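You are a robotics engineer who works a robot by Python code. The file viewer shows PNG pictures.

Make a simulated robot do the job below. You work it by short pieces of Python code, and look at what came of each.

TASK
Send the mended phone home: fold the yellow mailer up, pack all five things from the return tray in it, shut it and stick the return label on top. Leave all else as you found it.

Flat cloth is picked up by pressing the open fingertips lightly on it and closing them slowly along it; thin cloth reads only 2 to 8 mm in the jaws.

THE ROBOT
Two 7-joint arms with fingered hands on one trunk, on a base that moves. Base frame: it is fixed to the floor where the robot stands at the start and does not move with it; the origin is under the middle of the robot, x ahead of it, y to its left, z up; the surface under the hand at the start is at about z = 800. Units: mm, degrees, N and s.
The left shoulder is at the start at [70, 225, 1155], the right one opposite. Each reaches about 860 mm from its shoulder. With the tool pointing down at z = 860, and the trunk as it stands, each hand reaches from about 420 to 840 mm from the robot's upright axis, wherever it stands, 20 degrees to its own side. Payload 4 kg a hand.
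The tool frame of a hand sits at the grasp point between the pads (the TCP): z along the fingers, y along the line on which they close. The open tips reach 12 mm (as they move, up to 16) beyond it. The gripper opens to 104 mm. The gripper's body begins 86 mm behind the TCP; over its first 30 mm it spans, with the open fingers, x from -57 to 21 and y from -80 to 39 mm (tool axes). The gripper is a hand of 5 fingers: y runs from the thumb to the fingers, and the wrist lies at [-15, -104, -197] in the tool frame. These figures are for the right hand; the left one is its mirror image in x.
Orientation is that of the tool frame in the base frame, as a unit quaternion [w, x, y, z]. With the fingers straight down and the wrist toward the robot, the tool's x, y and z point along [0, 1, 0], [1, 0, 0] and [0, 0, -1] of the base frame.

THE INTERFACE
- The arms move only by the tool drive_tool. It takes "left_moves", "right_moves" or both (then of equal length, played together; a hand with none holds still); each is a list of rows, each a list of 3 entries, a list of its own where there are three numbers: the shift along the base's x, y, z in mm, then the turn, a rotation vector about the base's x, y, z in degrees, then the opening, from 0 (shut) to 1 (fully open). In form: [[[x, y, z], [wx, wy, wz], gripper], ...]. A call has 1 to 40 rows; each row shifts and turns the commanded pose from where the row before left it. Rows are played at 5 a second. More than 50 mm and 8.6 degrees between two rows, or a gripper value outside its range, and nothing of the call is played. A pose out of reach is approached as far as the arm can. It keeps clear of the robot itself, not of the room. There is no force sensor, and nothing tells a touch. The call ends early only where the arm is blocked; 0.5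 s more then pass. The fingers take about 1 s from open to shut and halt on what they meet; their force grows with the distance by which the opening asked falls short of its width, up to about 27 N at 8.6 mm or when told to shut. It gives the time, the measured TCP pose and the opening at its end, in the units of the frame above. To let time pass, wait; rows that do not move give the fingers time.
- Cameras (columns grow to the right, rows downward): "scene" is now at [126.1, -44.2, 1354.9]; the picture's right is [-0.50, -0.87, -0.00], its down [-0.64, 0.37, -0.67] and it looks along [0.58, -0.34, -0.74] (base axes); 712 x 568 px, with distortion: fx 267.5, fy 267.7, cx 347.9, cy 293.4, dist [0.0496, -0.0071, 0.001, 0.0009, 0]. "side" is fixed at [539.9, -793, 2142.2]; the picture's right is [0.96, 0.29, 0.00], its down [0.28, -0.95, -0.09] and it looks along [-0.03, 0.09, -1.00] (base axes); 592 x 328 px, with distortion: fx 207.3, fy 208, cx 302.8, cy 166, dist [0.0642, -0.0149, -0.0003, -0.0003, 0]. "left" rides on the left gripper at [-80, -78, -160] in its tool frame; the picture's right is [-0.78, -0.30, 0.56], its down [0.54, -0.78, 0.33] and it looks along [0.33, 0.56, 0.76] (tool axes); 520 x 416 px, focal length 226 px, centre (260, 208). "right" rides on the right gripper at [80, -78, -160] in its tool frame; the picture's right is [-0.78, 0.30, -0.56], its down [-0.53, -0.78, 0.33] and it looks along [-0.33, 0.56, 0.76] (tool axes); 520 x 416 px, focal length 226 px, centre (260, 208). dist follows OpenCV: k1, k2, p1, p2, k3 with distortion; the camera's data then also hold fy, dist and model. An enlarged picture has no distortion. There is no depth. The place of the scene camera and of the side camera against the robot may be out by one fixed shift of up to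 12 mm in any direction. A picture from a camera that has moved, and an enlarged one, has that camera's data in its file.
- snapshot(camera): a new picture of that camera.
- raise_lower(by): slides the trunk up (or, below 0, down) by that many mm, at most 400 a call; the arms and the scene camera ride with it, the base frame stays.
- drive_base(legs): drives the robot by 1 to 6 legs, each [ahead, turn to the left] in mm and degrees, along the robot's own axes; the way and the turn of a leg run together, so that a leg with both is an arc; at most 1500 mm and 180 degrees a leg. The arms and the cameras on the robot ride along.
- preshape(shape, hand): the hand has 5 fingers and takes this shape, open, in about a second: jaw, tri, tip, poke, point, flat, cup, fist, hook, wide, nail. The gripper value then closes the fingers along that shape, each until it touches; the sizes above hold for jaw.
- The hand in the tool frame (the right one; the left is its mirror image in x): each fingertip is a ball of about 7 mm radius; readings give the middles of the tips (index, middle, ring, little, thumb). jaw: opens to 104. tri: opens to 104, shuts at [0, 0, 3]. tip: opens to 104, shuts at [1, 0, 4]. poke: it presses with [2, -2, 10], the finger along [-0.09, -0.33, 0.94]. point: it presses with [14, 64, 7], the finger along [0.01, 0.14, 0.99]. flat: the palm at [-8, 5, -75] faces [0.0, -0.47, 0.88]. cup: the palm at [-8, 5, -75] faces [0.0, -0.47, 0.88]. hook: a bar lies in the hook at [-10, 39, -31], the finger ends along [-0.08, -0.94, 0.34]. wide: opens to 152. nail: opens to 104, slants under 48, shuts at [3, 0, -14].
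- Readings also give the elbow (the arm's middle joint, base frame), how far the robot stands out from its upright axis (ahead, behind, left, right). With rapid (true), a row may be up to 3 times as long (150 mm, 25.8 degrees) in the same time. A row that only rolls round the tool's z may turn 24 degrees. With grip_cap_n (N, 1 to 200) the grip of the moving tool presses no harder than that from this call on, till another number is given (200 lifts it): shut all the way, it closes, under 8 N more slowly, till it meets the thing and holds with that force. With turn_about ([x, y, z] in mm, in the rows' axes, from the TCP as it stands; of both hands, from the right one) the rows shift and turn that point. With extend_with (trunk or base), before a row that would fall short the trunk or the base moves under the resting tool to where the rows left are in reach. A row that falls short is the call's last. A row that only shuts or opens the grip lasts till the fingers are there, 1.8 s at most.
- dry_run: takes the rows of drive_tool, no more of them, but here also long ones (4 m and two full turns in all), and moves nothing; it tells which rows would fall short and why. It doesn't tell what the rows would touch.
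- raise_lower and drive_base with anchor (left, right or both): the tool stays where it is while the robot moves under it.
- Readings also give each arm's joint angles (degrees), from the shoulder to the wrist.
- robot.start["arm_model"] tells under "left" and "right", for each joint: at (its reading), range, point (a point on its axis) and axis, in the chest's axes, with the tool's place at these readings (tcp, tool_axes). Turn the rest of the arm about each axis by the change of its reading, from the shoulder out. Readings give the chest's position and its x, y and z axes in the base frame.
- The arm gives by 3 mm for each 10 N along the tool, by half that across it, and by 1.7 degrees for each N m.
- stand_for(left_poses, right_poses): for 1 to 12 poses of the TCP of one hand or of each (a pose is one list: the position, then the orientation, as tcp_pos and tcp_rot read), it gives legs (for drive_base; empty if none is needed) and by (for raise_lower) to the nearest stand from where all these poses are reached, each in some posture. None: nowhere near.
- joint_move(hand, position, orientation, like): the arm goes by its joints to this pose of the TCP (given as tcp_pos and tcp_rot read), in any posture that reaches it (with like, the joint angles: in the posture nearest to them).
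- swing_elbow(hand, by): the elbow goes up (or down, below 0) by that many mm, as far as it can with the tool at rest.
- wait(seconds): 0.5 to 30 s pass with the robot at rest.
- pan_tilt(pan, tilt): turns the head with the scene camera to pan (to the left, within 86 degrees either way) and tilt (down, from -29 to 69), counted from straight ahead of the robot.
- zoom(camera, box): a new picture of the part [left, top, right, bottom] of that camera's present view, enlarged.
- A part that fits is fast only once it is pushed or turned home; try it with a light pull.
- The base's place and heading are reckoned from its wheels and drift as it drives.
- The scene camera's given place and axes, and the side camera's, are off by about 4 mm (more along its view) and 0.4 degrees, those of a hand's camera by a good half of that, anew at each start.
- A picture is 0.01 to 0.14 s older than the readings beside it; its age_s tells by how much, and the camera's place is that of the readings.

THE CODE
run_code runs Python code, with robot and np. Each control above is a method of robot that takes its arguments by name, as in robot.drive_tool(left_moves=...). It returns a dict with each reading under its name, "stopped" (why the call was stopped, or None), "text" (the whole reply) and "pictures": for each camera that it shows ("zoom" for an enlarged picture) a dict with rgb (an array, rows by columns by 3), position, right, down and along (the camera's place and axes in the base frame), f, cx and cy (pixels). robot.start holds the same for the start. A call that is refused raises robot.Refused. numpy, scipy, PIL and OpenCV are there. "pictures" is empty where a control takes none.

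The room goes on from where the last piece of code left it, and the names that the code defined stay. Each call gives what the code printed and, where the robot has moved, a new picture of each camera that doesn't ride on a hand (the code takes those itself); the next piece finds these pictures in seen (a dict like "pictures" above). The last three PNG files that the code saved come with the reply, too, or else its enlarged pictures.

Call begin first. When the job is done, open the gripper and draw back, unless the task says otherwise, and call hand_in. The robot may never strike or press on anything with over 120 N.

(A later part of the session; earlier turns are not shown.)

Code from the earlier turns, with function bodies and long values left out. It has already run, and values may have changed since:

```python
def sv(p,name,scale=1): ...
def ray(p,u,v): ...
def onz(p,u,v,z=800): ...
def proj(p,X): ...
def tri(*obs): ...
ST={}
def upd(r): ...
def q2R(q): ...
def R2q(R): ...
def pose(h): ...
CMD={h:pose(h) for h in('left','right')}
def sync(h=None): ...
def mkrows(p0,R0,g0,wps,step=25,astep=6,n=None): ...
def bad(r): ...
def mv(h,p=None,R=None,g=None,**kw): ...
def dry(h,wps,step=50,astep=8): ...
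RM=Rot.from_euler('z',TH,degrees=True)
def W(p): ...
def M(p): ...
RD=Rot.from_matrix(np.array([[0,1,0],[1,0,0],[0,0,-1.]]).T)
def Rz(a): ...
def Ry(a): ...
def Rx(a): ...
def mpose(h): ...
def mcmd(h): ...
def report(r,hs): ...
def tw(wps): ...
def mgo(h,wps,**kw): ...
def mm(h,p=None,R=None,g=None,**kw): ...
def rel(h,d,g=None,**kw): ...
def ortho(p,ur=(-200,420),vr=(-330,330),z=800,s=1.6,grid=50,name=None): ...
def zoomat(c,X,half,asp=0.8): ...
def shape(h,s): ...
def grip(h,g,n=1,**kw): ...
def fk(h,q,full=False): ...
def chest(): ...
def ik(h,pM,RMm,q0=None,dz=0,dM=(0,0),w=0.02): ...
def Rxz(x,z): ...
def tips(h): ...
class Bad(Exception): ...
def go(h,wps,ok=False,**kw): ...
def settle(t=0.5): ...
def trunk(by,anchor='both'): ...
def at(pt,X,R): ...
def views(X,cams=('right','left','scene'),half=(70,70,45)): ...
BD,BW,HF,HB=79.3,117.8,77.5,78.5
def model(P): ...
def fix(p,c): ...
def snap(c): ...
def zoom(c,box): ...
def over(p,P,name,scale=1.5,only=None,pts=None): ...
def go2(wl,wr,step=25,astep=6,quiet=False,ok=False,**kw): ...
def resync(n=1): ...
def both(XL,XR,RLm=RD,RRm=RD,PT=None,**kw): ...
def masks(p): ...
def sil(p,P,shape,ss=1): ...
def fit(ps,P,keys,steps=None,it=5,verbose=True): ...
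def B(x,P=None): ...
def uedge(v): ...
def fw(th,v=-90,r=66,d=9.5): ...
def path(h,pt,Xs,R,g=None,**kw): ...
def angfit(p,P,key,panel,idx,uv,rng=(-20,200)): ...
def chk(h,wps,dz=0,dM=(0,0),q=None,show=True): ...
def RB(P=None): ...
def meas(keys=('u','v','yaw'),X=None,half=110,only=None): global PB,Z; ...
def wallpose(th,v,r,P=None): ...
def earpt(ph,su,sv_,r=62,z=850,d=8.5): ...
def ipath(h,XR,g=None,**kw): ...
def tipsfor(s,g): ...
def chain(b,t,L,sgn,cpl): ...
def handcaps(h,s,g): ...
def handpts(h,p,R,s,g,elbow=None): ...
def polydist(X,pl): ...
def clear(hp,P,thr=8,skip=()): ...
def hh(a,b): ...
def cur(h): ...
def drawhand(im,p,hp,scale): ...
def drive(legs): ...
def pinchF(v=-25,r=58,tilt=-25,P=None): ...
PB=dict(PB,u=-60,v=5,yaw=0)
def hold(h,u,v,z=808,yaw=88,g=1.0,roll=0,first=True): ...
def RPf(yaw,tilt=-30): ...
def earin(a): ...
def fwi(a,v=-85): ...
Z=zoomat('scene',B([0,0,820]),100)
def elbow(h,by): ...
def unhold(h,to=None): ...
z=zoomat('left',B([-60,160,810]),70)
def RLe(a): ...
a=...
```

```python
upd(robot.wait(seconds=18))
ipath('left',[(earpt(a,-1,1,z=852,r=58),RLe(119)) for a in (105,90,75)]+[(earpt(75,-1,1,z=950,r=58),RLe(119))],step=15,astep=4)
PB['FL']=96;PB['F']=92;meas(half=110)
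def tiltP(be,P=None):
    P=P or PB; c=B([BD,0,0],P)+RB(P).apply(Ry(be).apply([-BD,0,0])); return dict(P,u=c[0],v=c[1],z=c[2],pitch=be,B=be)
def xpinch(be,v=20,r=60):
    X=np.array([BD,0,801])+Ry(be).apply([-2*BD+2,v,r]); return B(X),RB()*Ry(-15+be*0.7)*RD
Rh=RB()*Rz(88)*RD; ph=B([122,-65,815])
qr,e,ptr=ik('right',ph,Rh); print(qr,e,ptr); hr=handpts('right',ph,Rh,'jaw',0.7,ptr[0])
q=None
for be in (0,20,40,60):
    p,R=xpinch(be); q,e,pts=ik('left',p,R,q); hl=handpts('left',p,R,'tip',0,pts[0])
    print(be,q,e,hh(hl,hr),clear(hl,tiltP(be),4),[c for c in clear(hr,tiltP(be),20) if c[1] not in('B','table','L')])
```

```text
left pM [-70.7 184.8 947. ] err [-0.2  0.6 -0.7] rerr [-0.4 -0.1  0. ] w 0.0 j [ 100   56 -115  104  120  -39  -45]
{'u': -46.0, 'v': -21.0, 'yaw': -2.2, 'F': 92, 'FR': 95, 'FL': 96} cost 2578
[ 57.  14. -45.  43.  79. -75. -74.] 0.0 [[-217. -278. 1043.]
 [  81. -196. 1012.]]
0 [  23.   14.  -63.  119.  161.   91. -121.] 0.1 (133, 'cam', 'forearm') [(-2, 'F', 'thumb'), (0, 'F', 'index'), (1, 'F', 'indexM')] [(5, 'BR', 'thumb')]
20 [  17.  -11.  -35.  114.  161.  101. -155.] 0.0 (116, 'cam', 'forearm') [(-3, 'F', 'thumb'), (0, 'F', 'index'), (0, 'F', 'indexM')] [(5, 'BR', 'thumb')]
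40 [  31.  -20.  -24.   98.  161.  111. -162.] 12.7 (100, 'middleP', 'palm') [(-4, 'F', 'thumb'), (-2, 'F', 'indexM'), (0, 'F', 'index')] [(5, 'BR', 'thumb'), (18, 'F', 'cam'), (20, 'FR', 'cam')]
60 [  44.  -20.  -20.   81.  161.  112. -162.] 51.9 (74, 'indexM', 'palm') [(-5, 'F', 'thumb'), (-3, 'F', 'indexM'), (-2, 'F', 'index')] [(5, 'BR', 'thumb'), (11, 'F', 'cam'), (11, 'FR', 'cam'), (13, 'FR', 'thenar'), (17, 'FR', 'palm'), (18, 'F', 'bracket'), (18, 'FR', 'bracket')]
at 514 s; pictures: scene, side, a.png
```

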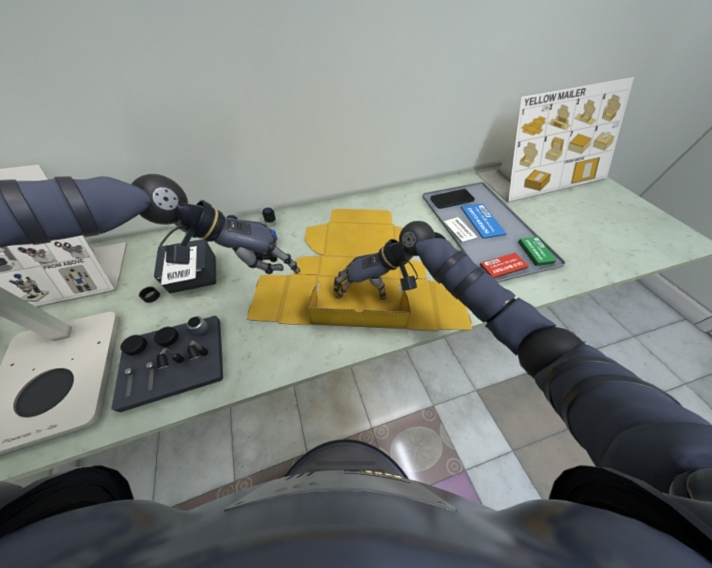

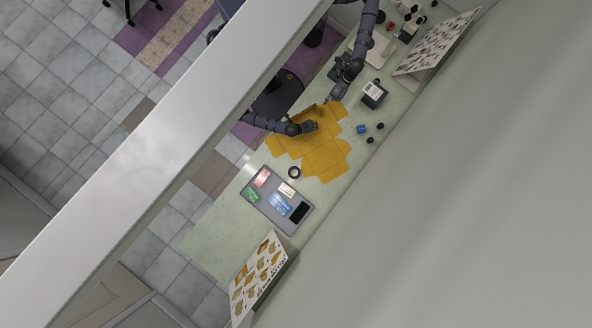

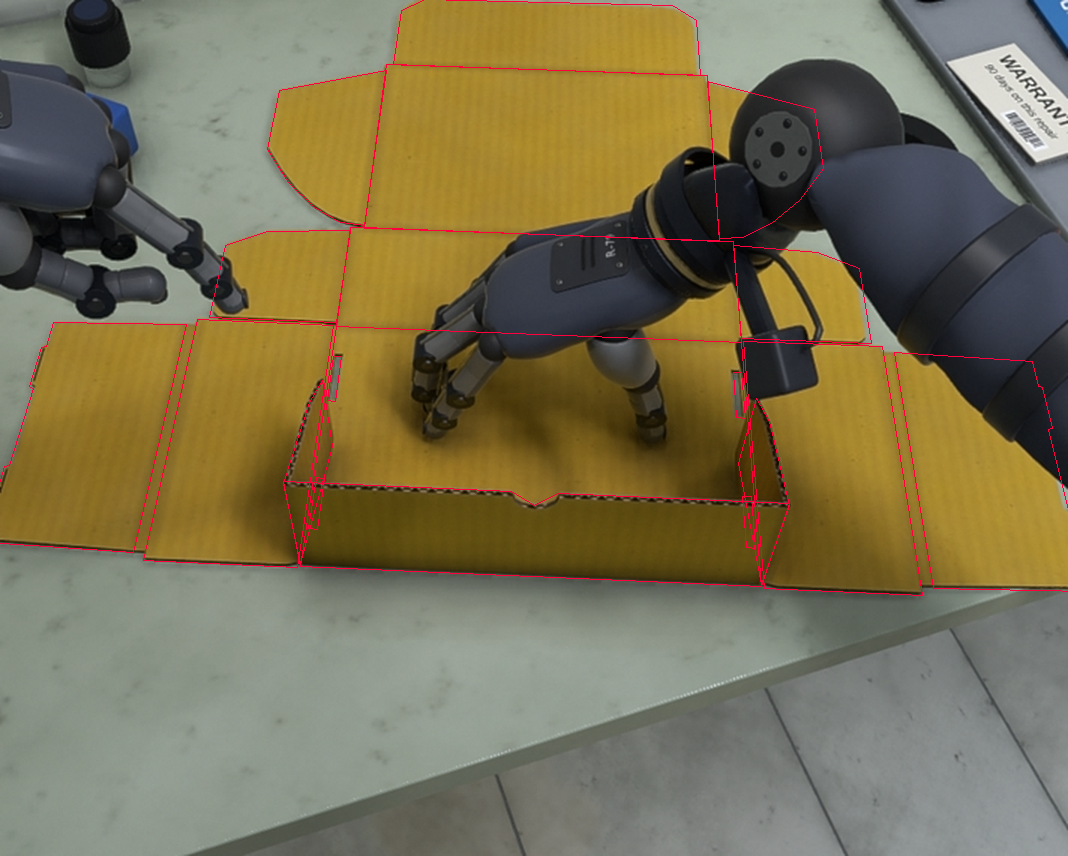

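```python
def jmove(h,p,R,like):
    r=upd(robot.joint_move(hand=h,position=[float(x) for x in W(p)],orientation=R2q(RM*R),like=[float(x) for x in like]))
    CMD[h]=(W(p),RM*R); report(r,[h]); upd(robot.wait(seconds=0.5)); sync(h)
mm('left',[-70,220,1000],step=30)
QN=[45,45,-60,110,30,-70,45]
q,e,pts=ik('left',[-80,200,1000],Rz(-15)*RD,QN); print(q,e,pts)
jmove('left',[-80,200,1000],Rz(-15)*RD,q)
shape('left','tip')
q=None
for be in (0,20,40,60):
    p,R=xpinch(be,18,58); q,e,pts=ik('left',p,R,q); hl=handpts('left',p,R,'tip',0,pts[0])
    print(be,q,e,pts.tolist(),hh(hl,hr))
```

```text
left pM [-71.1 220.6 998.1] err [-1.1  0.6 -1.9] rerr [-0.4 -0.1  0. ] w 0.0 j [ 105   61 -113  104  124  -48  -48]
[ 54.  54. -51. 126.  52. -83.  45.] 0.0 [[-330.  494. 1100.]
 [-177.  242. 1197.]]
left pM [-80.9 200.1 999.1] err [-0.9  0.1 -0.9] rerr [-0.   0.2 -0.1] w 0.0 j [ 54  54 -49 126  52 -84  44]
0 [ 38.  19. -78. 118.  -9. -95.  76.] 0.0 [[-303.0, 324.0, 961.0], [-274.0, 21.0, 1023.0]] (131, 'cam', 'forearm')
20 [  46.   14.  -65.  114.   14. -102.   66.] 0.0 [[-264.0, 299.0, 989.0], [-201.0, 18.0, 1104.0]] (114, 'cam', 'forearm')
40 [  54.    8.  -54.   97.   31. -106.   56.] 0.0 [[-229.0, 265.0, 1026.0], [-105.0, 14.0, 1162.0]] (99, 'middleP', 'palm')
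60 [  65.   -0.  -49.   68.   40. -106.   44.] 0.0 [[-199.0, 220.0, 1079.0], [3.0, 10.0, 1189.0]] (73, 'indexM', 'palm')
at 520 s; pictures: scene, side
```

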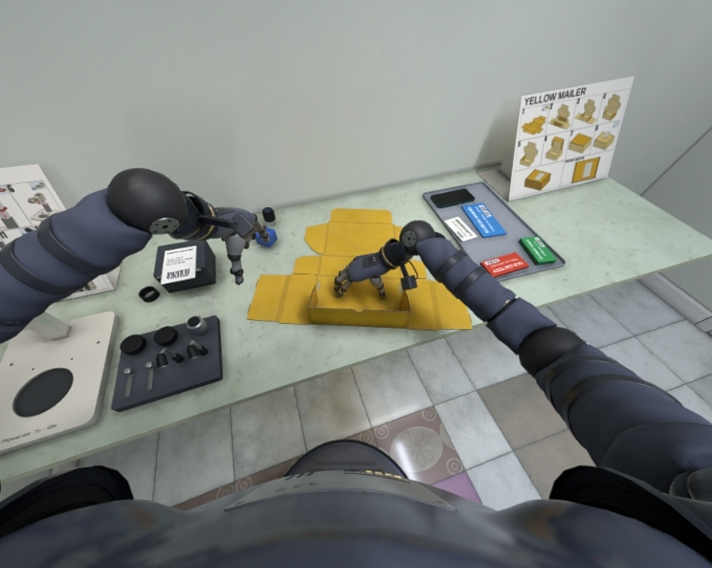

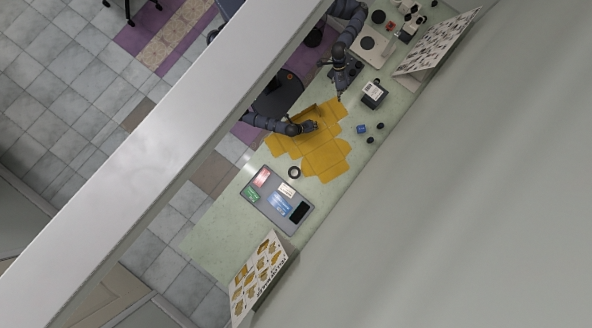

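```python
p,R=mcmd('right')
mgo('right',[(p+[0,0,25],None,None),(B([122,-60,835]),Rh,0.7)],step=20)
meas(half=130)
hold('right',122,-60,z=807,g=0.7,first=False)
p,R=xpinch(0,18,58)
mgo('left',[(p+[0,60,90],R,0.3),(p+[-10,0,50],R,0.3)],step=30,astep=7)
upd(robot.wait(seconds=0.5)); sync('left')
mm('left',p,R,step=15)
over(snap('left'),PB,'b.png',1.8)
grip('left',0,2,grip_cap_n=15); print(ST['left_fingertips'])
```

```text
right pM [ 72.8 -84.  835.6] err [-0.9  1.6  0.6] rerr [ 0.4 -0.1  0.4] w 71.8 j [ 57  15 -45  47  79 -76 -71]
{'u': -46.2, 'v': -20.5, 'yaw': -2.2, 'F': 92, 'FR': 95, 'FL': 96} cost 2332
right pM [ 73.2 -81.4 814.6] err [-0.2  3.7  7.6] rerr [0.5 0.  0. ] w 72.3 j [ 57  13 -45  42  79 -74 -74]
[[70.5, -38.1, 811.1], [87.2, -40.8, 811.2], [69.1, -127.5, 811.0]]
left pM [-134.    -1.   910.5] err [-1.2 -1.4  1.5] rerr [ 0.1 -0.4 -0.1] w 30.3 j [  45   17  -78  125   -4 -104   76]
left pM [-122.7    1.6  859.6] err [0.1 1.2 0.6] rerr [ 0.1  0.1 -0. ] w 30.3 j [ 41  20 -80 118  -7 -95  78]
[[-1.5, 6.0, 4.3], [9.3, -3.3, -53.8], [24.9, -6.8, -61.5], [36.4, -6.8, -68.3], [0.0, -6.3, 2.3]]
at 535 s; pictures: scene, side, a.png, b.png
```

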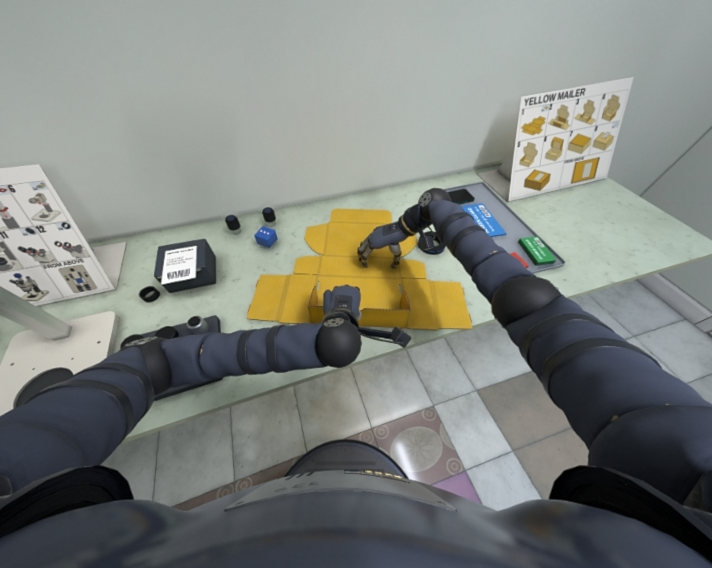

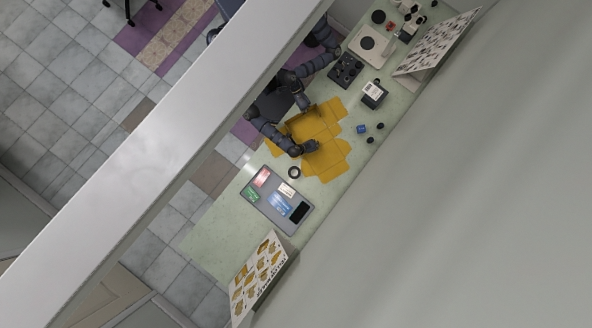

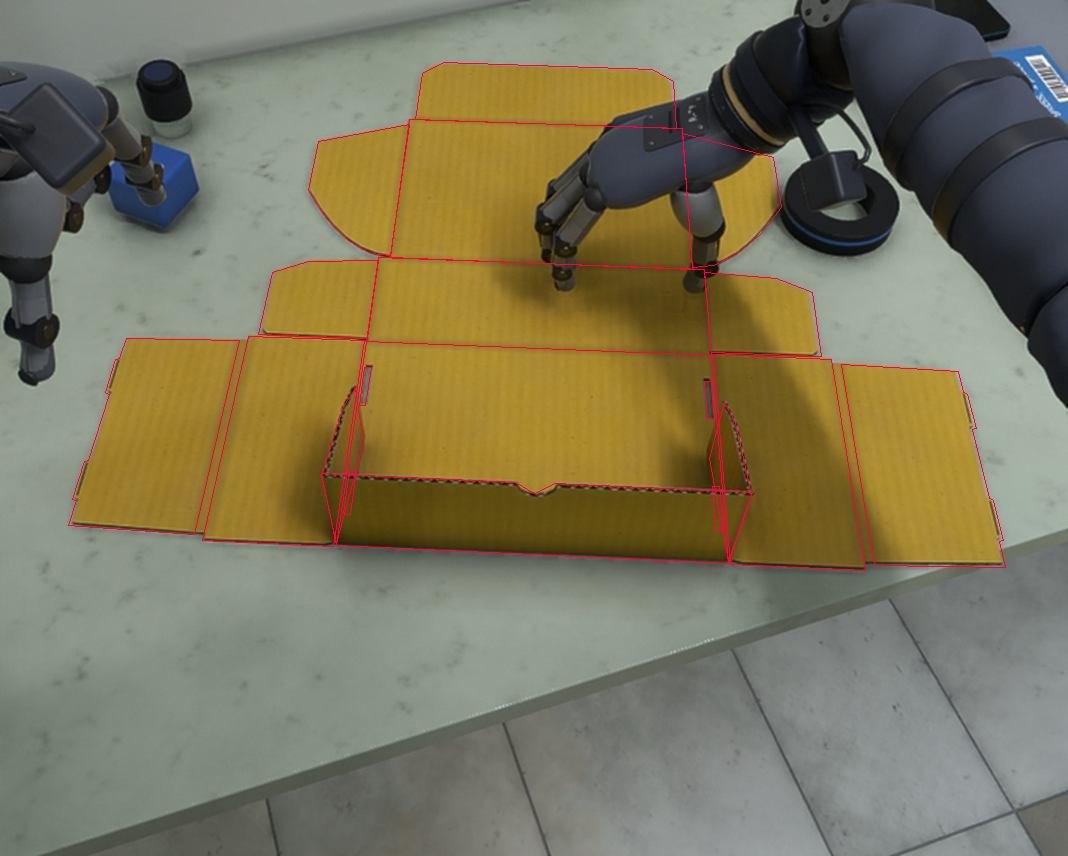

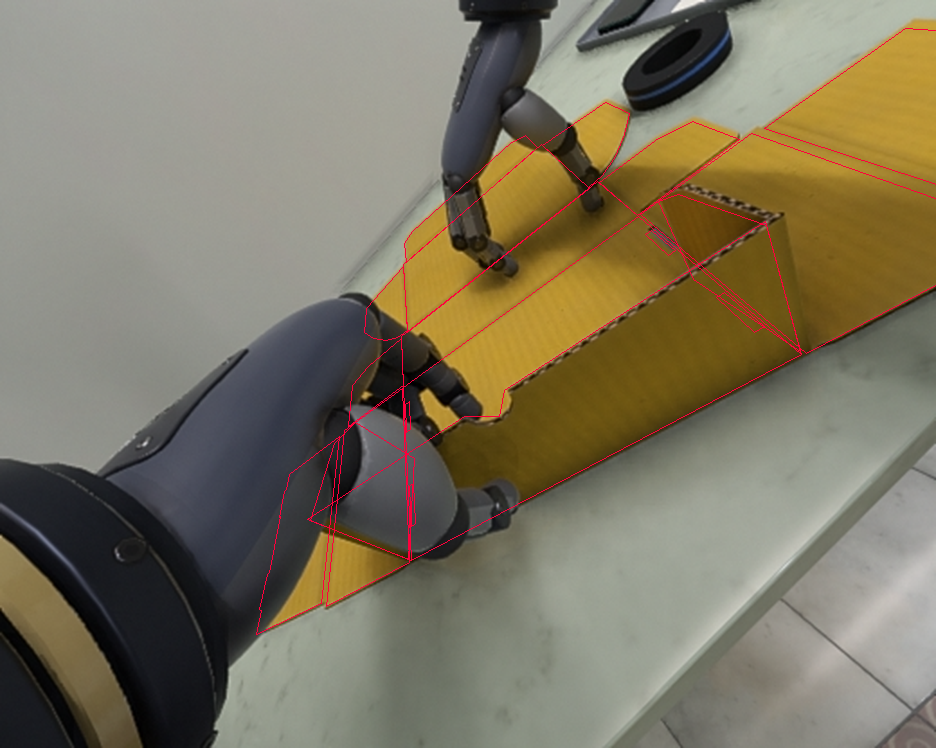

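```python
mgo('left',[(*xpinch(b,18,58),0) for b in (5,10,15,20,25,30)],step=16)
Z=zoomat('scene',B([0,0,850]),140); over(Z,tiltP(30),'a.png'); over(snap('right'),tiltP(30),'b.png',1.6)
print(ST['left_fingertips'][0],ST['left_fingertips'][4],tips('right')[[0,4]])
```

```text
left pM [-75.4  -0.1 929.1] err [-2.5  1.4 -0.4] rerr [-0.1  0.7  0.2] w 0.8 j [  53   13  -62  106   28 -103   64]
[-1.5, 6.0, 4.3] [0.1, -6.6, 2.1] [[  69.99  -42.47  811.07]
 [  70.27 -122.81  811.42]]
at 537 s; pictures: scene, side, a.png, b.png
```

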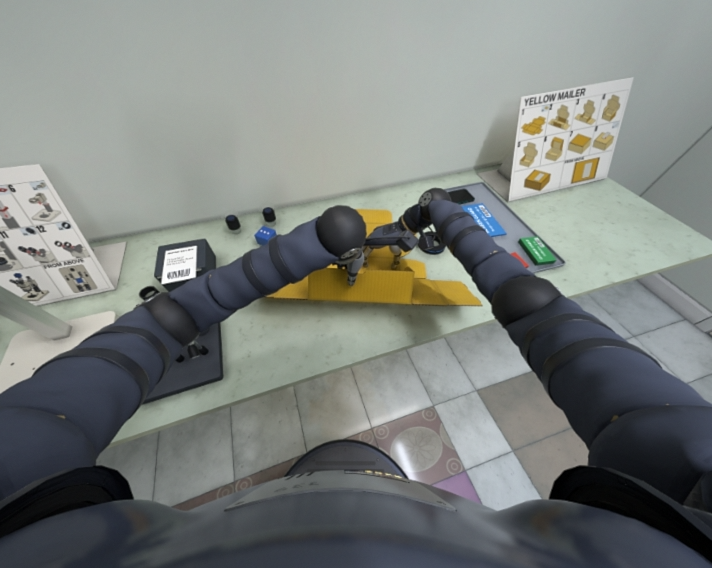

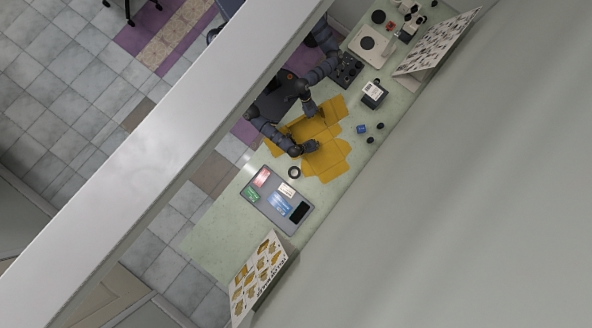

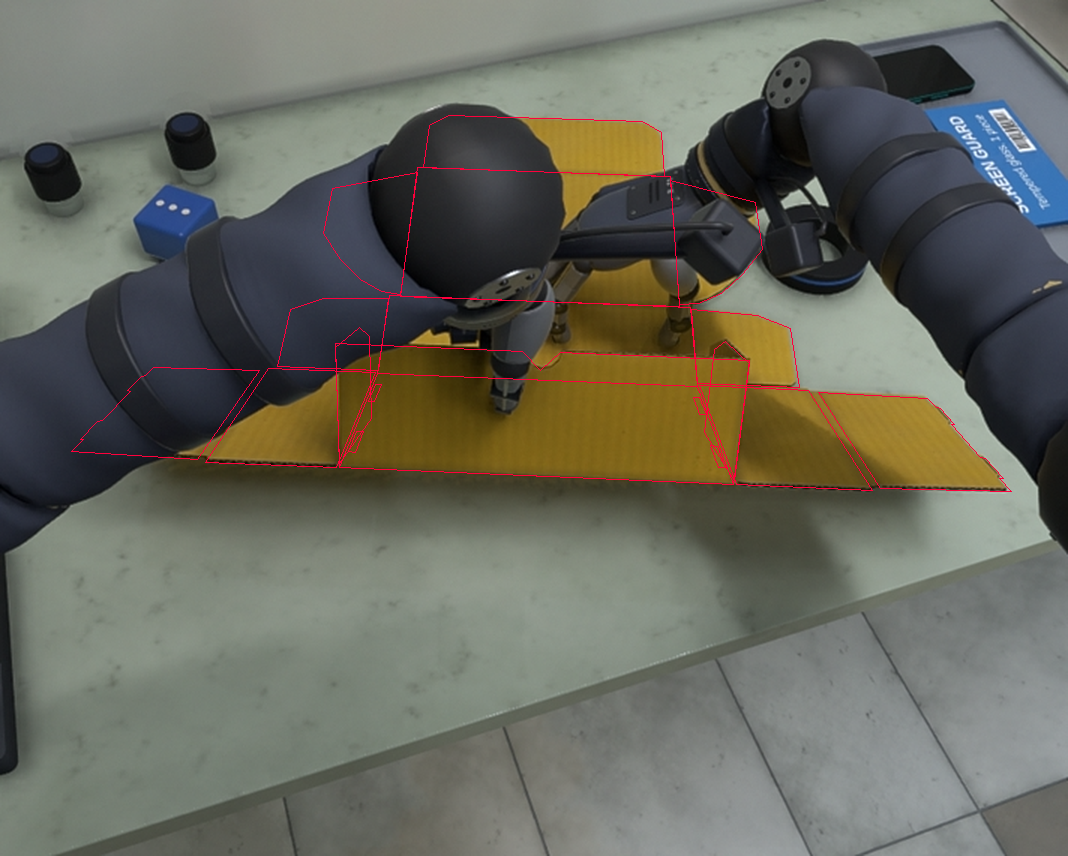

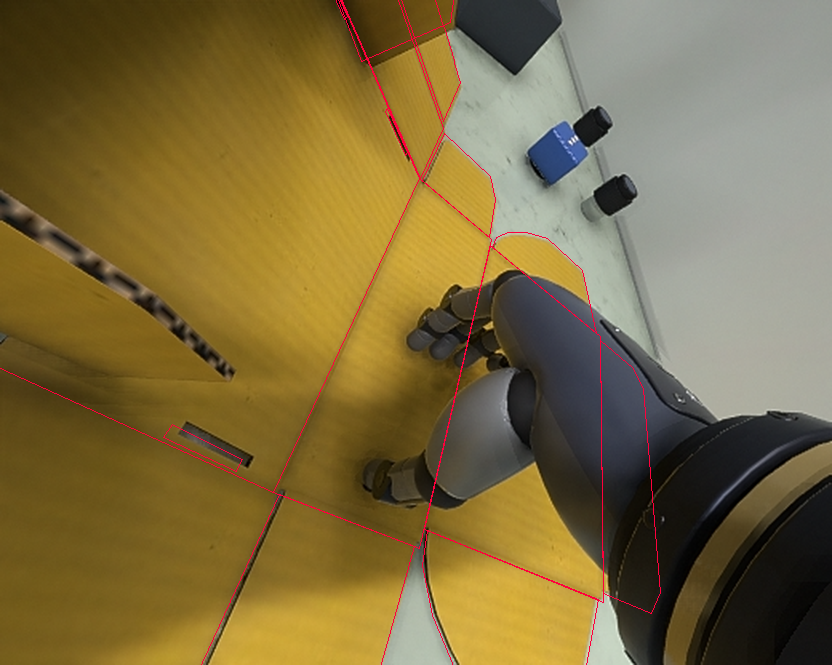

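```python
print([c for c in clear(cur('right'),tiltP(58),15) if c[1] not in('B','table','L')])
mgo('left',[(*xpinch(b,18,58),0) for b in (35,40,45,50,54,58)],step=16)
upd(robot.wait(seconds=15))
over(snap('right'),tiltP(58),'b.png',1.6)
mgo('left',[(*xpinch(b,18,58),0) for b in (52,46,40,34)],step=16)
# withdraw the right hand up and to the right, out of the lid's way
p,R=mcmd('right')
mgo('right',[(p+[0,0,30],None,None),(p+[5,-20,110],None,None),(p+[-20,-220,130],None,None)],step=30)
Z=zoomat('scene',B([0,0,850]),140); over(Z,tiltP(34),'a.png')
```

```text
[(4, 'F', 'cam'), (4, 'FR', 'cam'), (11, 'BR', 'thumb'), (11, 'F', 'bracket'), (11, 'FR', 'bracket')]
left pM [ -3.6  -2.6 969.2] err [-3.5  1.6  4.7] rerr [0.2 0.9 0.1] w 1.5 j [ 73   6 -66  71  58 -99  54]
left pM [-65.3  -0.4 939.5] err [-1.7  1.4  2.8] rerr [-0.1  0.5  0.4] w 0.0 j [ 66  16 -72 103  42 -97  72]
right pM [  54.9 -304.1  936.6] err [ 1.5  0.9 -0.4] rerr [0.1 0.4 0. ] w 73.9 j [ 62  36 -37  50  87 -96 -80]
at 558 s; pictures: scene, side, b.png, a.png
```

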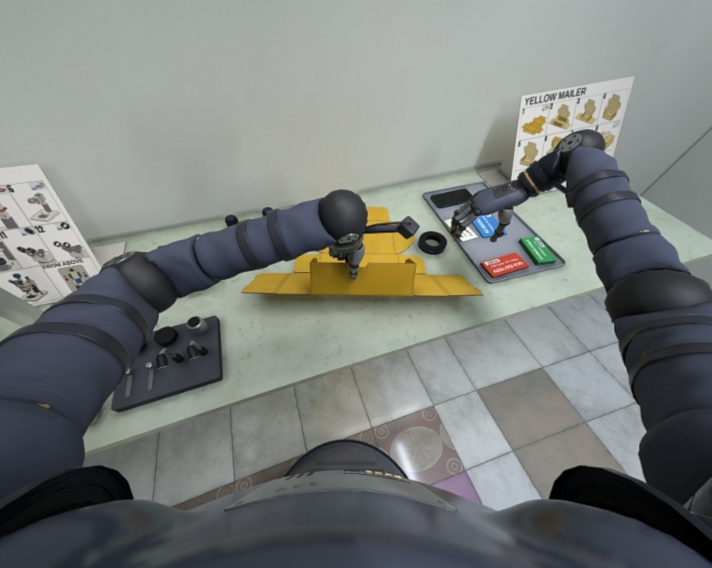

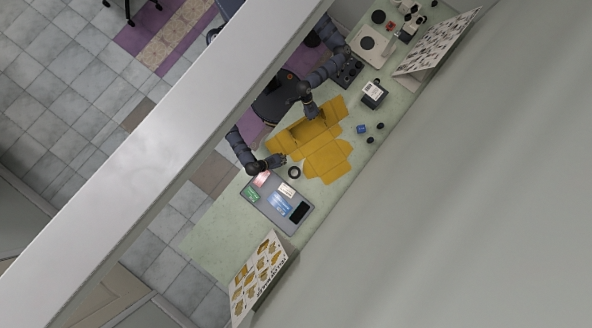

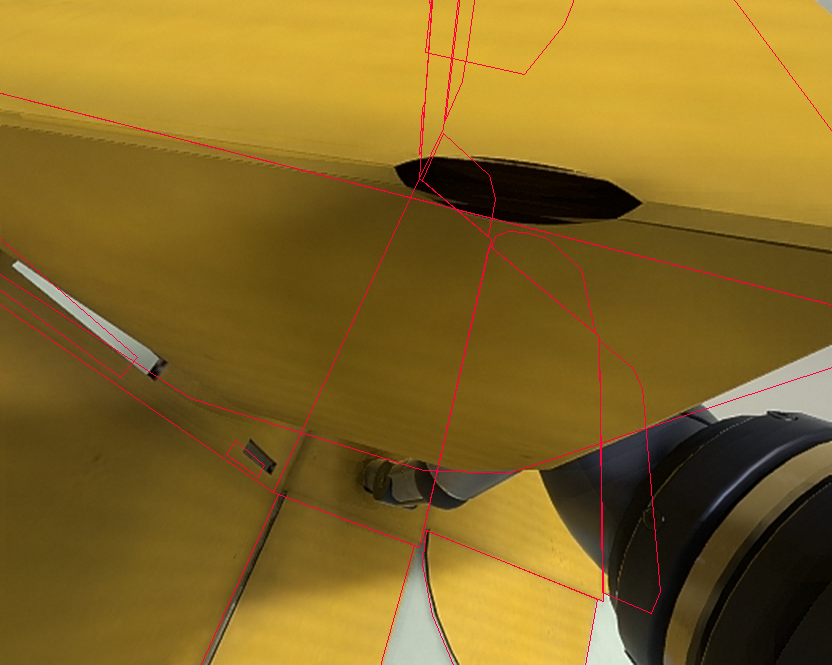

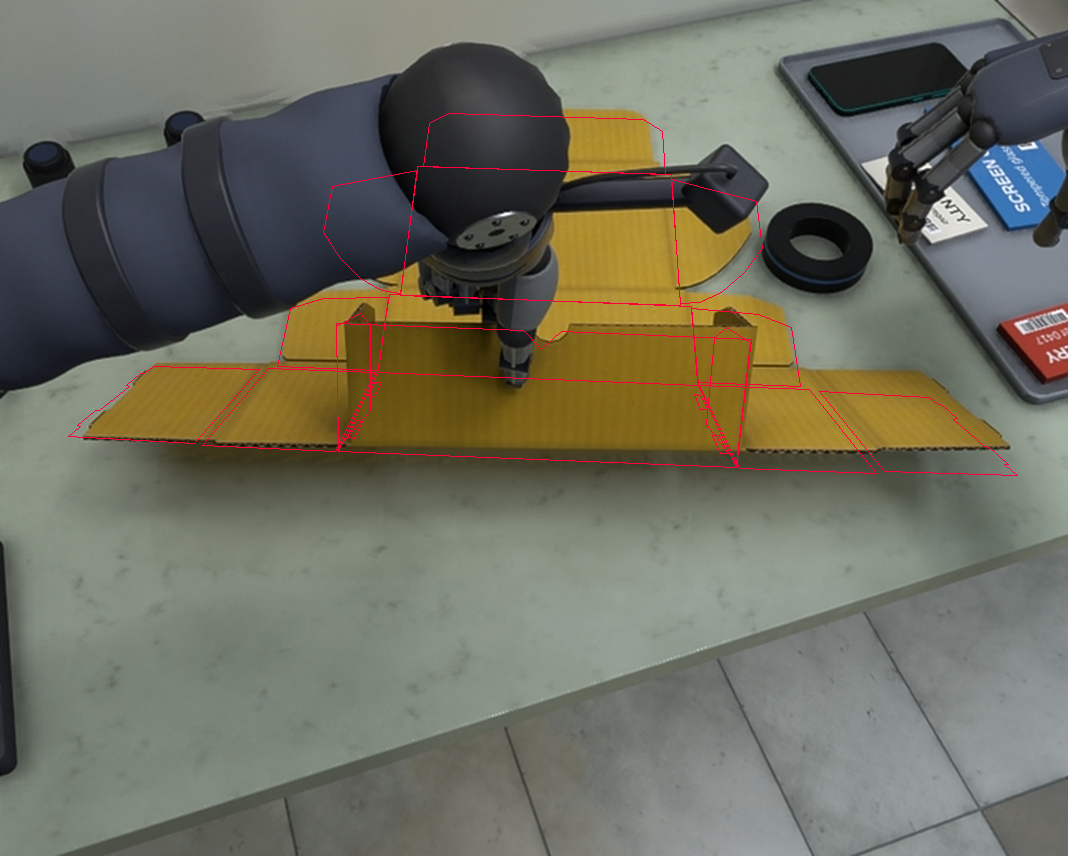

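```python
P2=dict(PB,u=-48,v=-12,yaw=0)
PB=P2
mgo('left',[(*xpinch(b,18,58),0) for b in (28,22,16,10,5,1)],step=12)
grip('left',0.35,2)
p,R=mcmd('left')
mgo('left',[(p+[-12,0,60],None,None),([-120,170,990],Rz(-30)*RD,None)],step=30)
PB['B']=28
Z=zoomat('scene',B([40,0,850]),150); PB=fit([Z],PB,['u','v','yaw','B','L']); over(Z,PB,'a.png'); over(snap('right'),PB,'b.png',1.6)
```

```text
left pM [-124.9    8.   861.8] err [-0.6  2.   0.1] rerr [ 0.1  0.6 -0.2] w 0.2 j [ 54  20 -92 119   3 -98  92]
left pM [-120.4  171.8  990.4] err [-0.4  1.8  0.4] rerr [-0.   0.2  0.4] w 38.4 j [ 70  61 -72 132  60 -68  42]
{'u': -42.8, 'v': -11.5, 'yaw': 0.3, 'F': 92, 'FR': 95, 'FL': 96, 'B': 24.0, 'L': 10.0} cost 1628
at 566 s; pictures: scene, side, a.png, b.png
```

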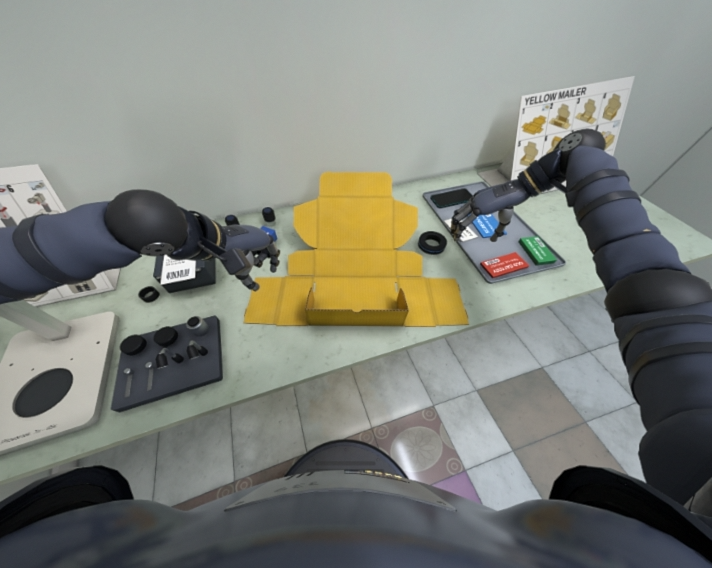

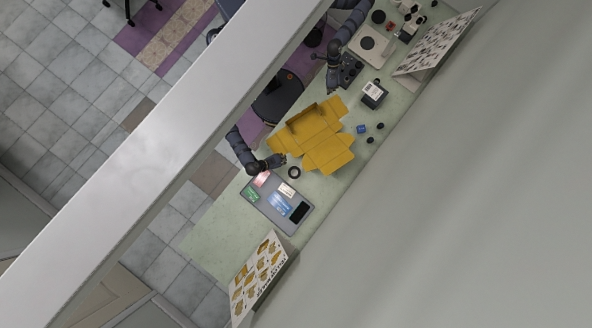

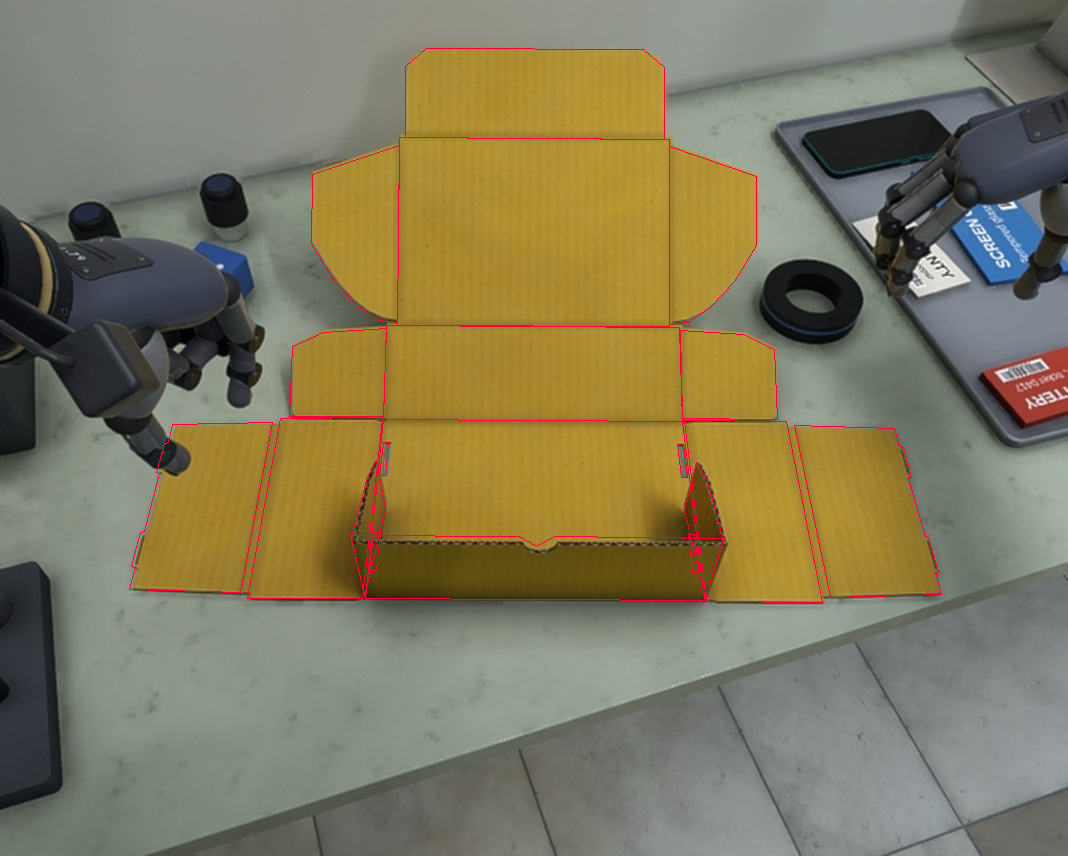

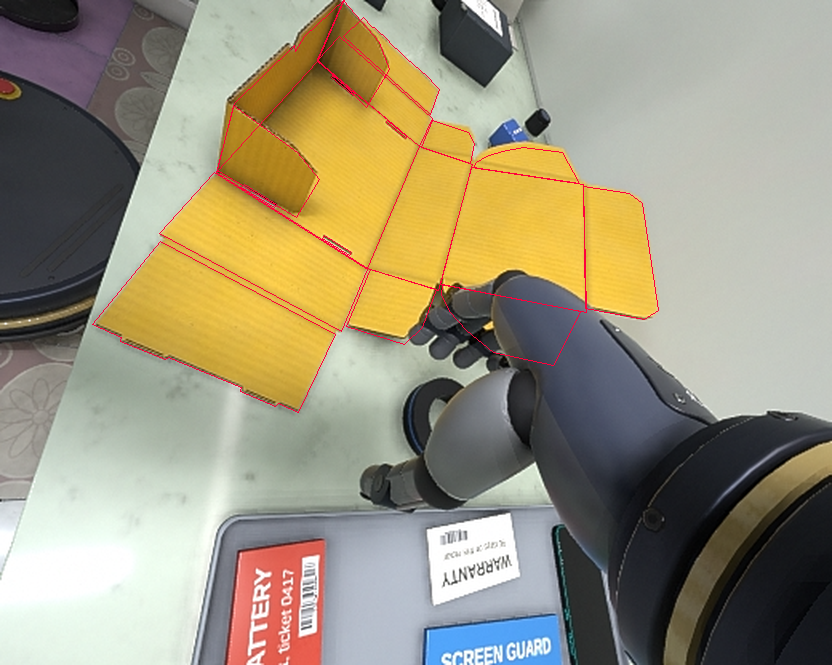

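```python
Zs=zoomat('side',B([60,0,830]),60)
PB=fit([Z,snap('right')],dict(PB,B=30,L=0),['B','L']); PB['F']=90
def strad(th,r,roll,v=-108,g=0.45,P=None,s=-1,gap=8.5):
    d=np.array([np.cos(np.radians(th)),0,np.sin(np.radians(th))]);n=np.array([-d[2],0,d[0]])
    dx=np.array([np.cos(np.radians(roll)),0,np.sin(np.radians(roll))])
    R=Rxz(dx*(-s),[0,-s,0])
    X=np.array([BD,v,801])+r*d-gap*n      # middle fingertip
    return B(at([11*s,7+52*g,4],X,R),P),RB(P)*R
for (u,v,roll) in [(-10,35,-25),(-20,35,-25),(-15,35,-30),(-25,35,-18)]:
    R=RB()*Ry(roll)*Rz(-90)*RD; hl=handpts('left',B([u,v,813]),R,'jaw',1)
    print(u,roll,[[c for c in clear(hl,dict(PB,B=b,L=l),12) if c[1] not in('base','table')] for b,l in((110,8),(116,8))])
q=None
for th,r,roll in [(25,150,30),(40,145,40),(60,130,60),(80,115,80),(100,110,90),(116,110,95)]:
    p,R=strad(th,r,roll); q,e,pts=ik('right',p,R,q,dz=-60,dM=(45,0)); hp=handpts('right',p,R,'jaw',0.45,pts[0])
    print(th,q,e,pts.tolist(),hh(hp,hl),clear(hp,dict(PB,B=max(th,PB['B']),L=0),6), (hp[0][:,2]-hp[1]).min())
```

```text
{'u': -42.8, 'v': -11.5, 'yaw': 0.3, 'F': 92, 'FR': 95, 'FL': 96, 'B': 30.5, 'L': 1.0} cost 2949
-10 -25 [[(6, 'FL', 'thumb'), (8, 'FL', 'thumbP'), (11, 'F', 'palm')], [(-1, 'DL', 'wrist'), (0, 'L', 'wrist'), (1, 'T', 'wrist'), (2, 'L', 'palm'), (6, 'FL', 'thumb'), (8, 'FL', 'thumbP'), (10, 'L', 'littleP'), (11, 'F', 'palm')]]
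-20 -25 [[(3, 'F', 'palm'), (5, 'F', 'thenar'), (7, 'FL', 'thumb'), (9, 'F', 'indexP'), (9, 'FL', 'thumbP')], [(3, 'F', 'palm'), (5, 'F', 'thenar'), (7, 'FL', 'thumb'), (8, 'DL', 'wrist'), (8, 'L', 'wrist'), (9, 'F', 'indexP'), (9, 'FL', 'thumbP'), (9, 'T', 'wrist'), (10, 'L', 'palm')]]
-15 -30 [[(-1, 'F', 'palm'), (1, 'F', 'thenar'), (7, 'F', 'indexP'), (7, 'FL', 'thumb'), (9, 'FL', 'thumbP')], [(-1, 'F', 'palm'), (1, 'F', 'thenar'), (7, 'F', 'indexP'), (7, 'FL', 'thumb'), (9, 'FL', 'thumbP')]]
-25 -18 [[(8, 'FL', 'thumb'), (10, 'F', 'palm'), (10, 'F', 'thenar'), (10, 'FL', 'thumbP')], [(-8, 'DL', 'wrist'), (-8, 'L', 'wrist'), (-6, 'T', 'wrist'), (3, 'L', 'palm'), (8, 'FL', 'thumb'), (10, 'F', 'palm'), (10, 'F', 'thenar'), (10, 'FL', 'thumbP')]]
25 [ 50.  25. -30.  52.  92. -70.  72.] 0.0 [[-203.0, -342.0, 967.0], [107.0, -320.0, 971.0]] (196, 'little', 'little') [] 823.8176293941607
40 [ 42.  30. -26.  70.  92. -64.  73.] 0.0 [[-239.0, -370.0, 945.0], [65.0, -320.0, 988.0]] (181, 'little', 'little') [(-3, 'DR', 'littleM'), (-2, 'DR', 'littleP'), (0, 'DR', 'little'), (1, 'DR', 'index'), (1, 'DR', 'middle'), (1, 'L', 'index'), (1, 'L', 'middle'), (2, 'DR', 'ring'), (3, 'DR', 'indexP'), (3, 'L', 'ring')] 854.1944653857028
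60 [ 27.  33. -18.  89.  92. -52.  61.] 0.0 [[-304.0, -390.0, 907.0], [-8.0, -321.0, 973.0]] (147, 'thumb', 'littleP') [(-1, 'DR', 'littleM'), (0, 'DR', 'little'), (1, 'DR', 'index'), (1, 'DR', 'middle'), (1, 'L', 'index'), (1, 'L', 'middle'), (2, 'DR', 'ring'), (2, 'L', 'ring'), (3, 'DR', 'indexP'), (6, 'DR', 'littleP')] 859.0
80 [ 12.  29.  -8.  98.  97. -46.  35.] 0.0 [[-366.0, -374.0, 869.0], [-67.0, -321.0, 932.0]] (112, 'thumb', 'littleP') [(0, 'BR', 'littleM'), (0, 'BR', 'littleP'), (1, 'DR', 'index'), (1, 'DR', 'middle'), (1, 'L', 'index'), (1, 'L', 'middle'), (2, 'DR', 'little'), (2, 'DR', 'ring'), (2, 'L', 'ring'), (3, 'BR', 'little'), (3, 'DR', 'littleM'), (4, 'DR', 'indexP'), (6, 'B', 'little')] 821.0
100 [  3.  25.  -2. 103. 102. -47.  19.] 0.0 [[-411.0, -355.0, 850.0], [-107.0, -321.0, 907.0]] (92, 'thumb', 'ringP') [(-5, 'BR', 'littleM'), (-5, 'BR', 'littleP'), (-4, 'BR', 'little'), (-2, 'DR', 'little'), (-2, 'DR', 'ring'), (-1, 'L', 'ring'), (0, 'DR', 'middle'), (0, 'L', 'middle'), (2, 'B', 'little'), (3, 'DR', 'index'), (3, 'L', 'index'), (5, 'DR', 'littleM')] 802.0
116 [ -3.  22.   2. 105. 106. -49.  10.] 0.0 [[-443.0, -341.0, 841.0], [-136.0, -321.0, 888.0]] (79, 'thumb', 'middleP') [(-5, 'DR', 'ring'), (-4, 'L', 'ring'), (-3, 'BR', 'little'), (-3, 'DR', 'little'), (-2, 'BR', 'littleM'), (0, 'BR', 'littleP'), (0, 'DR', 'middle'), (0, 'L', 'middle'), (2, 'B', 'little'), (4, 'DR', 'littleM'), (4, 'DR', 'ringM')] 793.0
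at 566 s; pictures: 494_zoom.png
```

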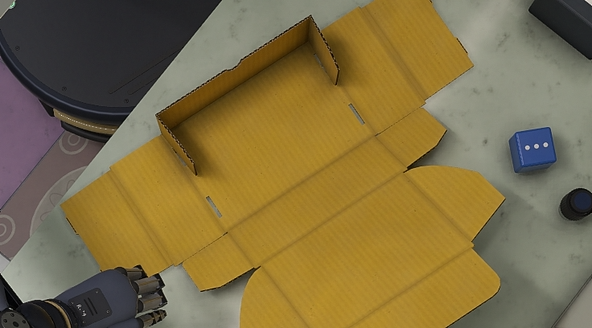

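```python
mm('right',[-40,-330,1010],Rz(60)*RD,step=35)
drive([[45,0]])
trunk(-50)
shape('left','jaw')
Z=zoomat('scene',B([40,0,850]),160); PB=fit([Z],PB,['u','v','yaw']); over(Z,PB,'a.png')
RHL=RB()*Rx(-1.5)*Ry(-25)*Rz(-90)*RD
print((B([-18,32,813])+RHL.apply(tipsfor('jaw',1)*[-1,1,1])).round(1))
print(ik('left',B([-18,32,813]),RHL))
p,R=strad(27,158,30,v=-215)
print(ik('right',p,R,[50,25,-30,52,92,-70,72]))
```

```text
right pM [ -39.4 -327.2 1010.8] err [0.6 2.8 0.8] rerr [ 0.1 -0.1 -0.5] w 73.9 j [ 45  60 -26  93  93 -83 -38]
None [104.0, -83.8, -39.2] chest M [-524.69    8.92 1206.  ] hdg 0.7999999999999972 [596.0, 270.0, 572.0, 581.0]
chest [-524.33    8.18 1158.6 ] None [-76.09 170.34 991.1 ] [   7.25 -328.49 1010.8 ]
{'u': -42.8, 'v': -11.8, 'yaw': 0.3, 'F': 90, 'FR': 95, 'FL': 96, 'B': 30.5, 'L': 1.0} cost 1864
[[-64.8 -39.  809.3]
 [-49.  -38.7 815.6]
 [-35.2 -39.4 826.4]
 [-29.7 -35.7 849.9]
 [-60.4  80.1 809.6]]
(array([ 68.,  38., -95., 115.,  46., -39.,  -8.]), 0.0, array([[-208.,  424., 1054.],
       [-131.,  129.,  995.]]))
(array([ 58.,  28., -27.,  30.,  96., -80.,  55.]), 0.0, array([[-188., -357., 1019.],
       [ 112., -427.,  980.]]))
at 573 s; pictures: scene, side, a.png
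```

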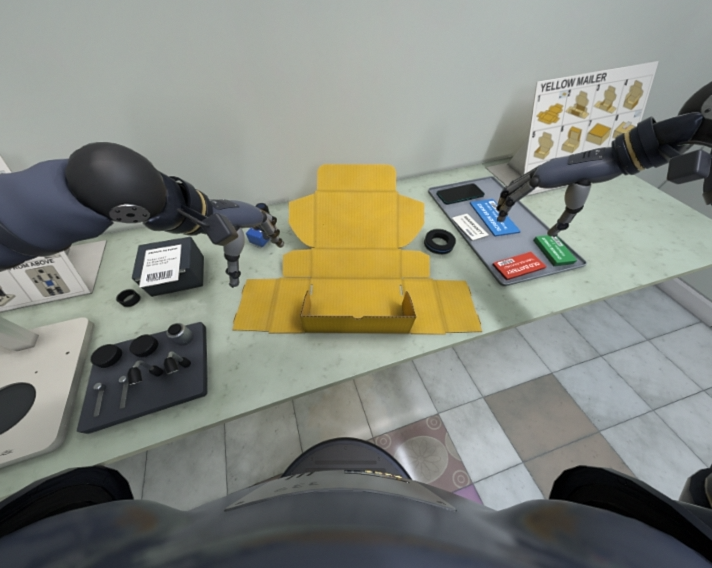

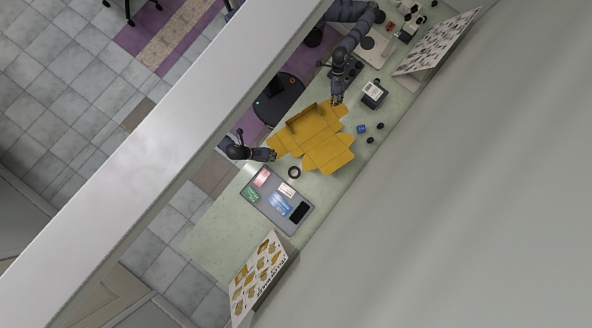

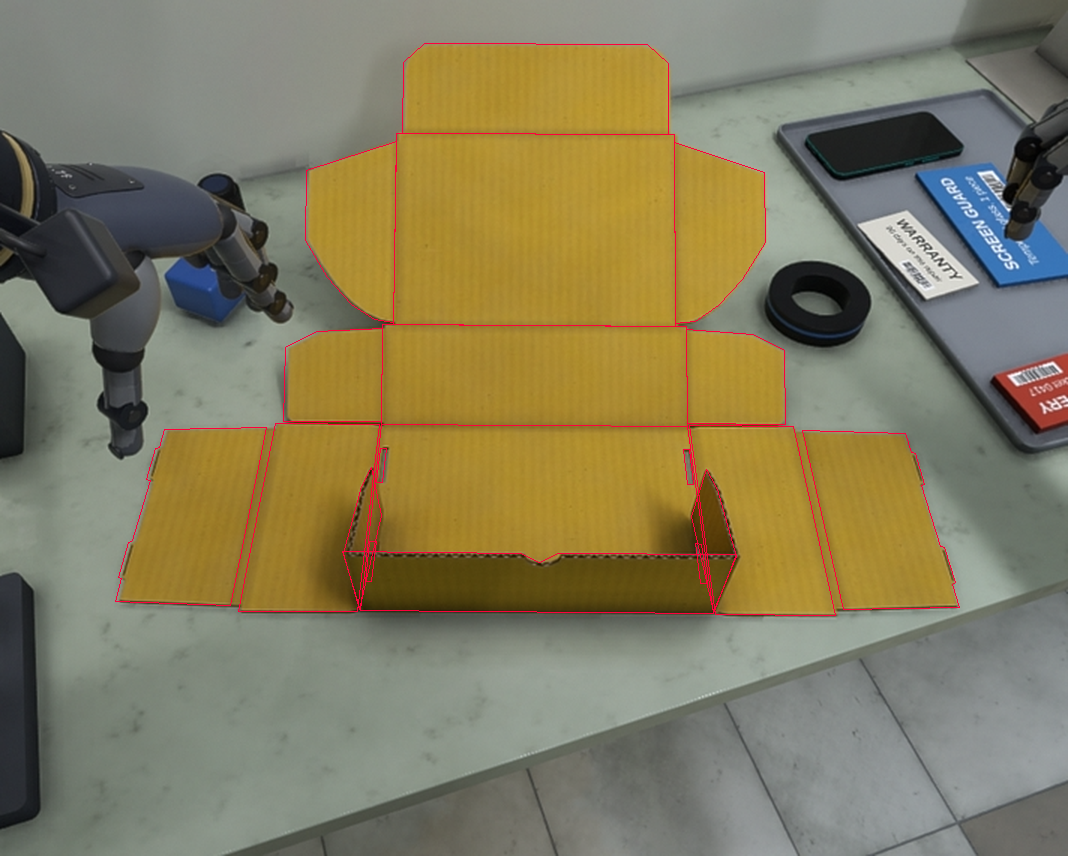

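```python
up=RHL.apply([0,0,-1.]);X=B([-18,32,813])
mgo('left',[(B([0,32,960]),RHL,1.0),(B([0,32,850]),RHL,1.0),(X+[0,0,10],RHL,1.0)],step=25,astep=7)
upd(robot.wait(seconds=0.5)); sync('left')
mm('left',X+[0,0,-5],RHL,step=8); print(tips('left')[[0,1,4]])
R90=Rxz([0,0,1],[0,1,0])
wps=[([-20,-290,1030],Rxz([-0.7,0,0.7],[0,0.7,-0.5]),0.45),([20,-260,1020],R90,0.45),([90,-240,980],Rxz([0.6,0,0.8],[0,1,0]),0.45),(p+[-10,0,30],R,0.45),(p,R,0.45)]
chk('right',wps)
dry('right',tw(wps))
```

```text
left pM [-60.   20.5 822.2] err [ 0.9  0.4 -0.8] rerr [ 0.1 -0.1 -0.2] w 97.9 j [ 62  38 -86 115  49 -44 -15]
left pM [-62.3  20.4 811.2] err [-1.4  0.3  3.2] rerr [-0.4 -0.2  0.2] w 97.5 j [ 60  38 -86 115  47 -43 -15]
[[-64.3  -33.84 807.54]
 [-50.21 -38.23 813.75]
 [-60.72  80.61 809.3 ]]
right [ -20 -290 1030] [ 19  46  10  90 122 -78 -32] 0.0 elbow [-356. -454.  951.] wrist [ -74. -503. 1071.]
right [  20 -260 1020] [ 10  48   1  94 127 -51  18] 0.0 elbow [-389. -459.  944.] wrist [ -84. -457. 1005.]
right [  90 -240  980] [ 34  48 -21  80 110 -61  58] 0.0 elbow [-309. -456.  983.] wrist [  -2. -437. 1031.]
right [ 167. -230.  927.] [ 57  33 -33  42 102 -78  63] 0.0 elbow [-205. -385. 1018.] wrist [ 102. -427. 1010.]
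right [ 177. -230.  897.] [ 59  29 -33  30 102 -78  55] 0.0 elbow [-188. -362. 1024.] wrist [ 112. -427.  980.]
every row is in reach
right fingertips at the last pose, as now bent (base frame): [[511.0, -730.0, 863.0], [499.0, -721.0, 854.0], [487.0, -716.0, 844.0], [469.0, -717.0, 837.0], [473.0, -700.0, 935.0]]
at 580 s; pictures: scene, side
```

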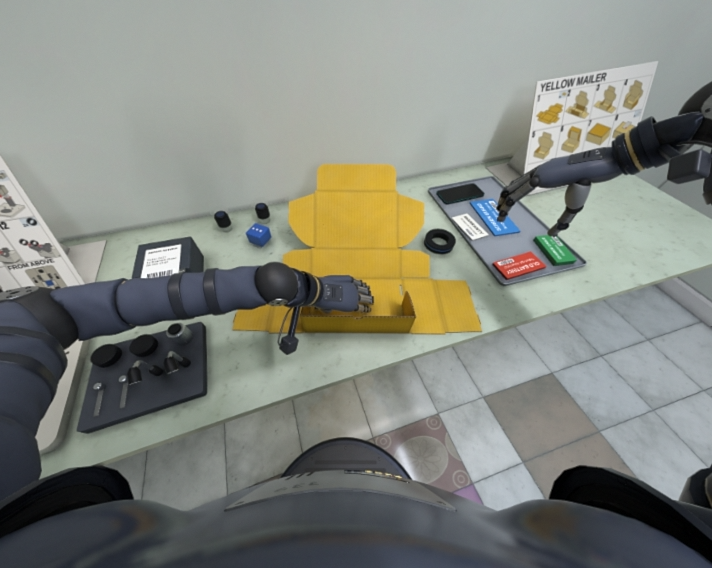

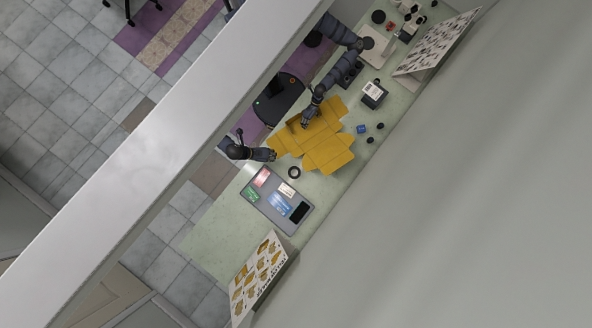

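```python
mgo('right',wps,step=30,astep=7)
upd(robot.wait(seconds=0.5)); print(mpose('right')[0]-mcmd('right')[0]); sync('right')
mgo('right',[(*strad(27,158,30,v=-100),0.45)],step=15)
Z=zoomat('scene',B([100,-60,880]),110); over(Z,PB,'a.png'); over(snap('right'),PB,'b.png',1.6)
print(clear(cur('right'),PB,10))
```

```text
right pM [ 172.1 -228.3  895.7] err [-4.5  1.4 -1.3] rerr [ 0.1 -0.   0.1] w 46.5 j [ 62  33 -49  32 117 -74  55]
[-4.65  1.12 -0.98]
right pM [ 177.6 -113.4  896.8] err [ 1.6  1.3 -0.2] rerr [-0.1 -0.1 -0.1] w 46.5 j [ 59  29 -53  48 113 -61  68]
[(4, 'DR', 'palm'), (6, 'DR', 'littleP'), (8, 'DR', 'littleM')]
at 590 s; pictures: scene, side, a.png, b.png
```

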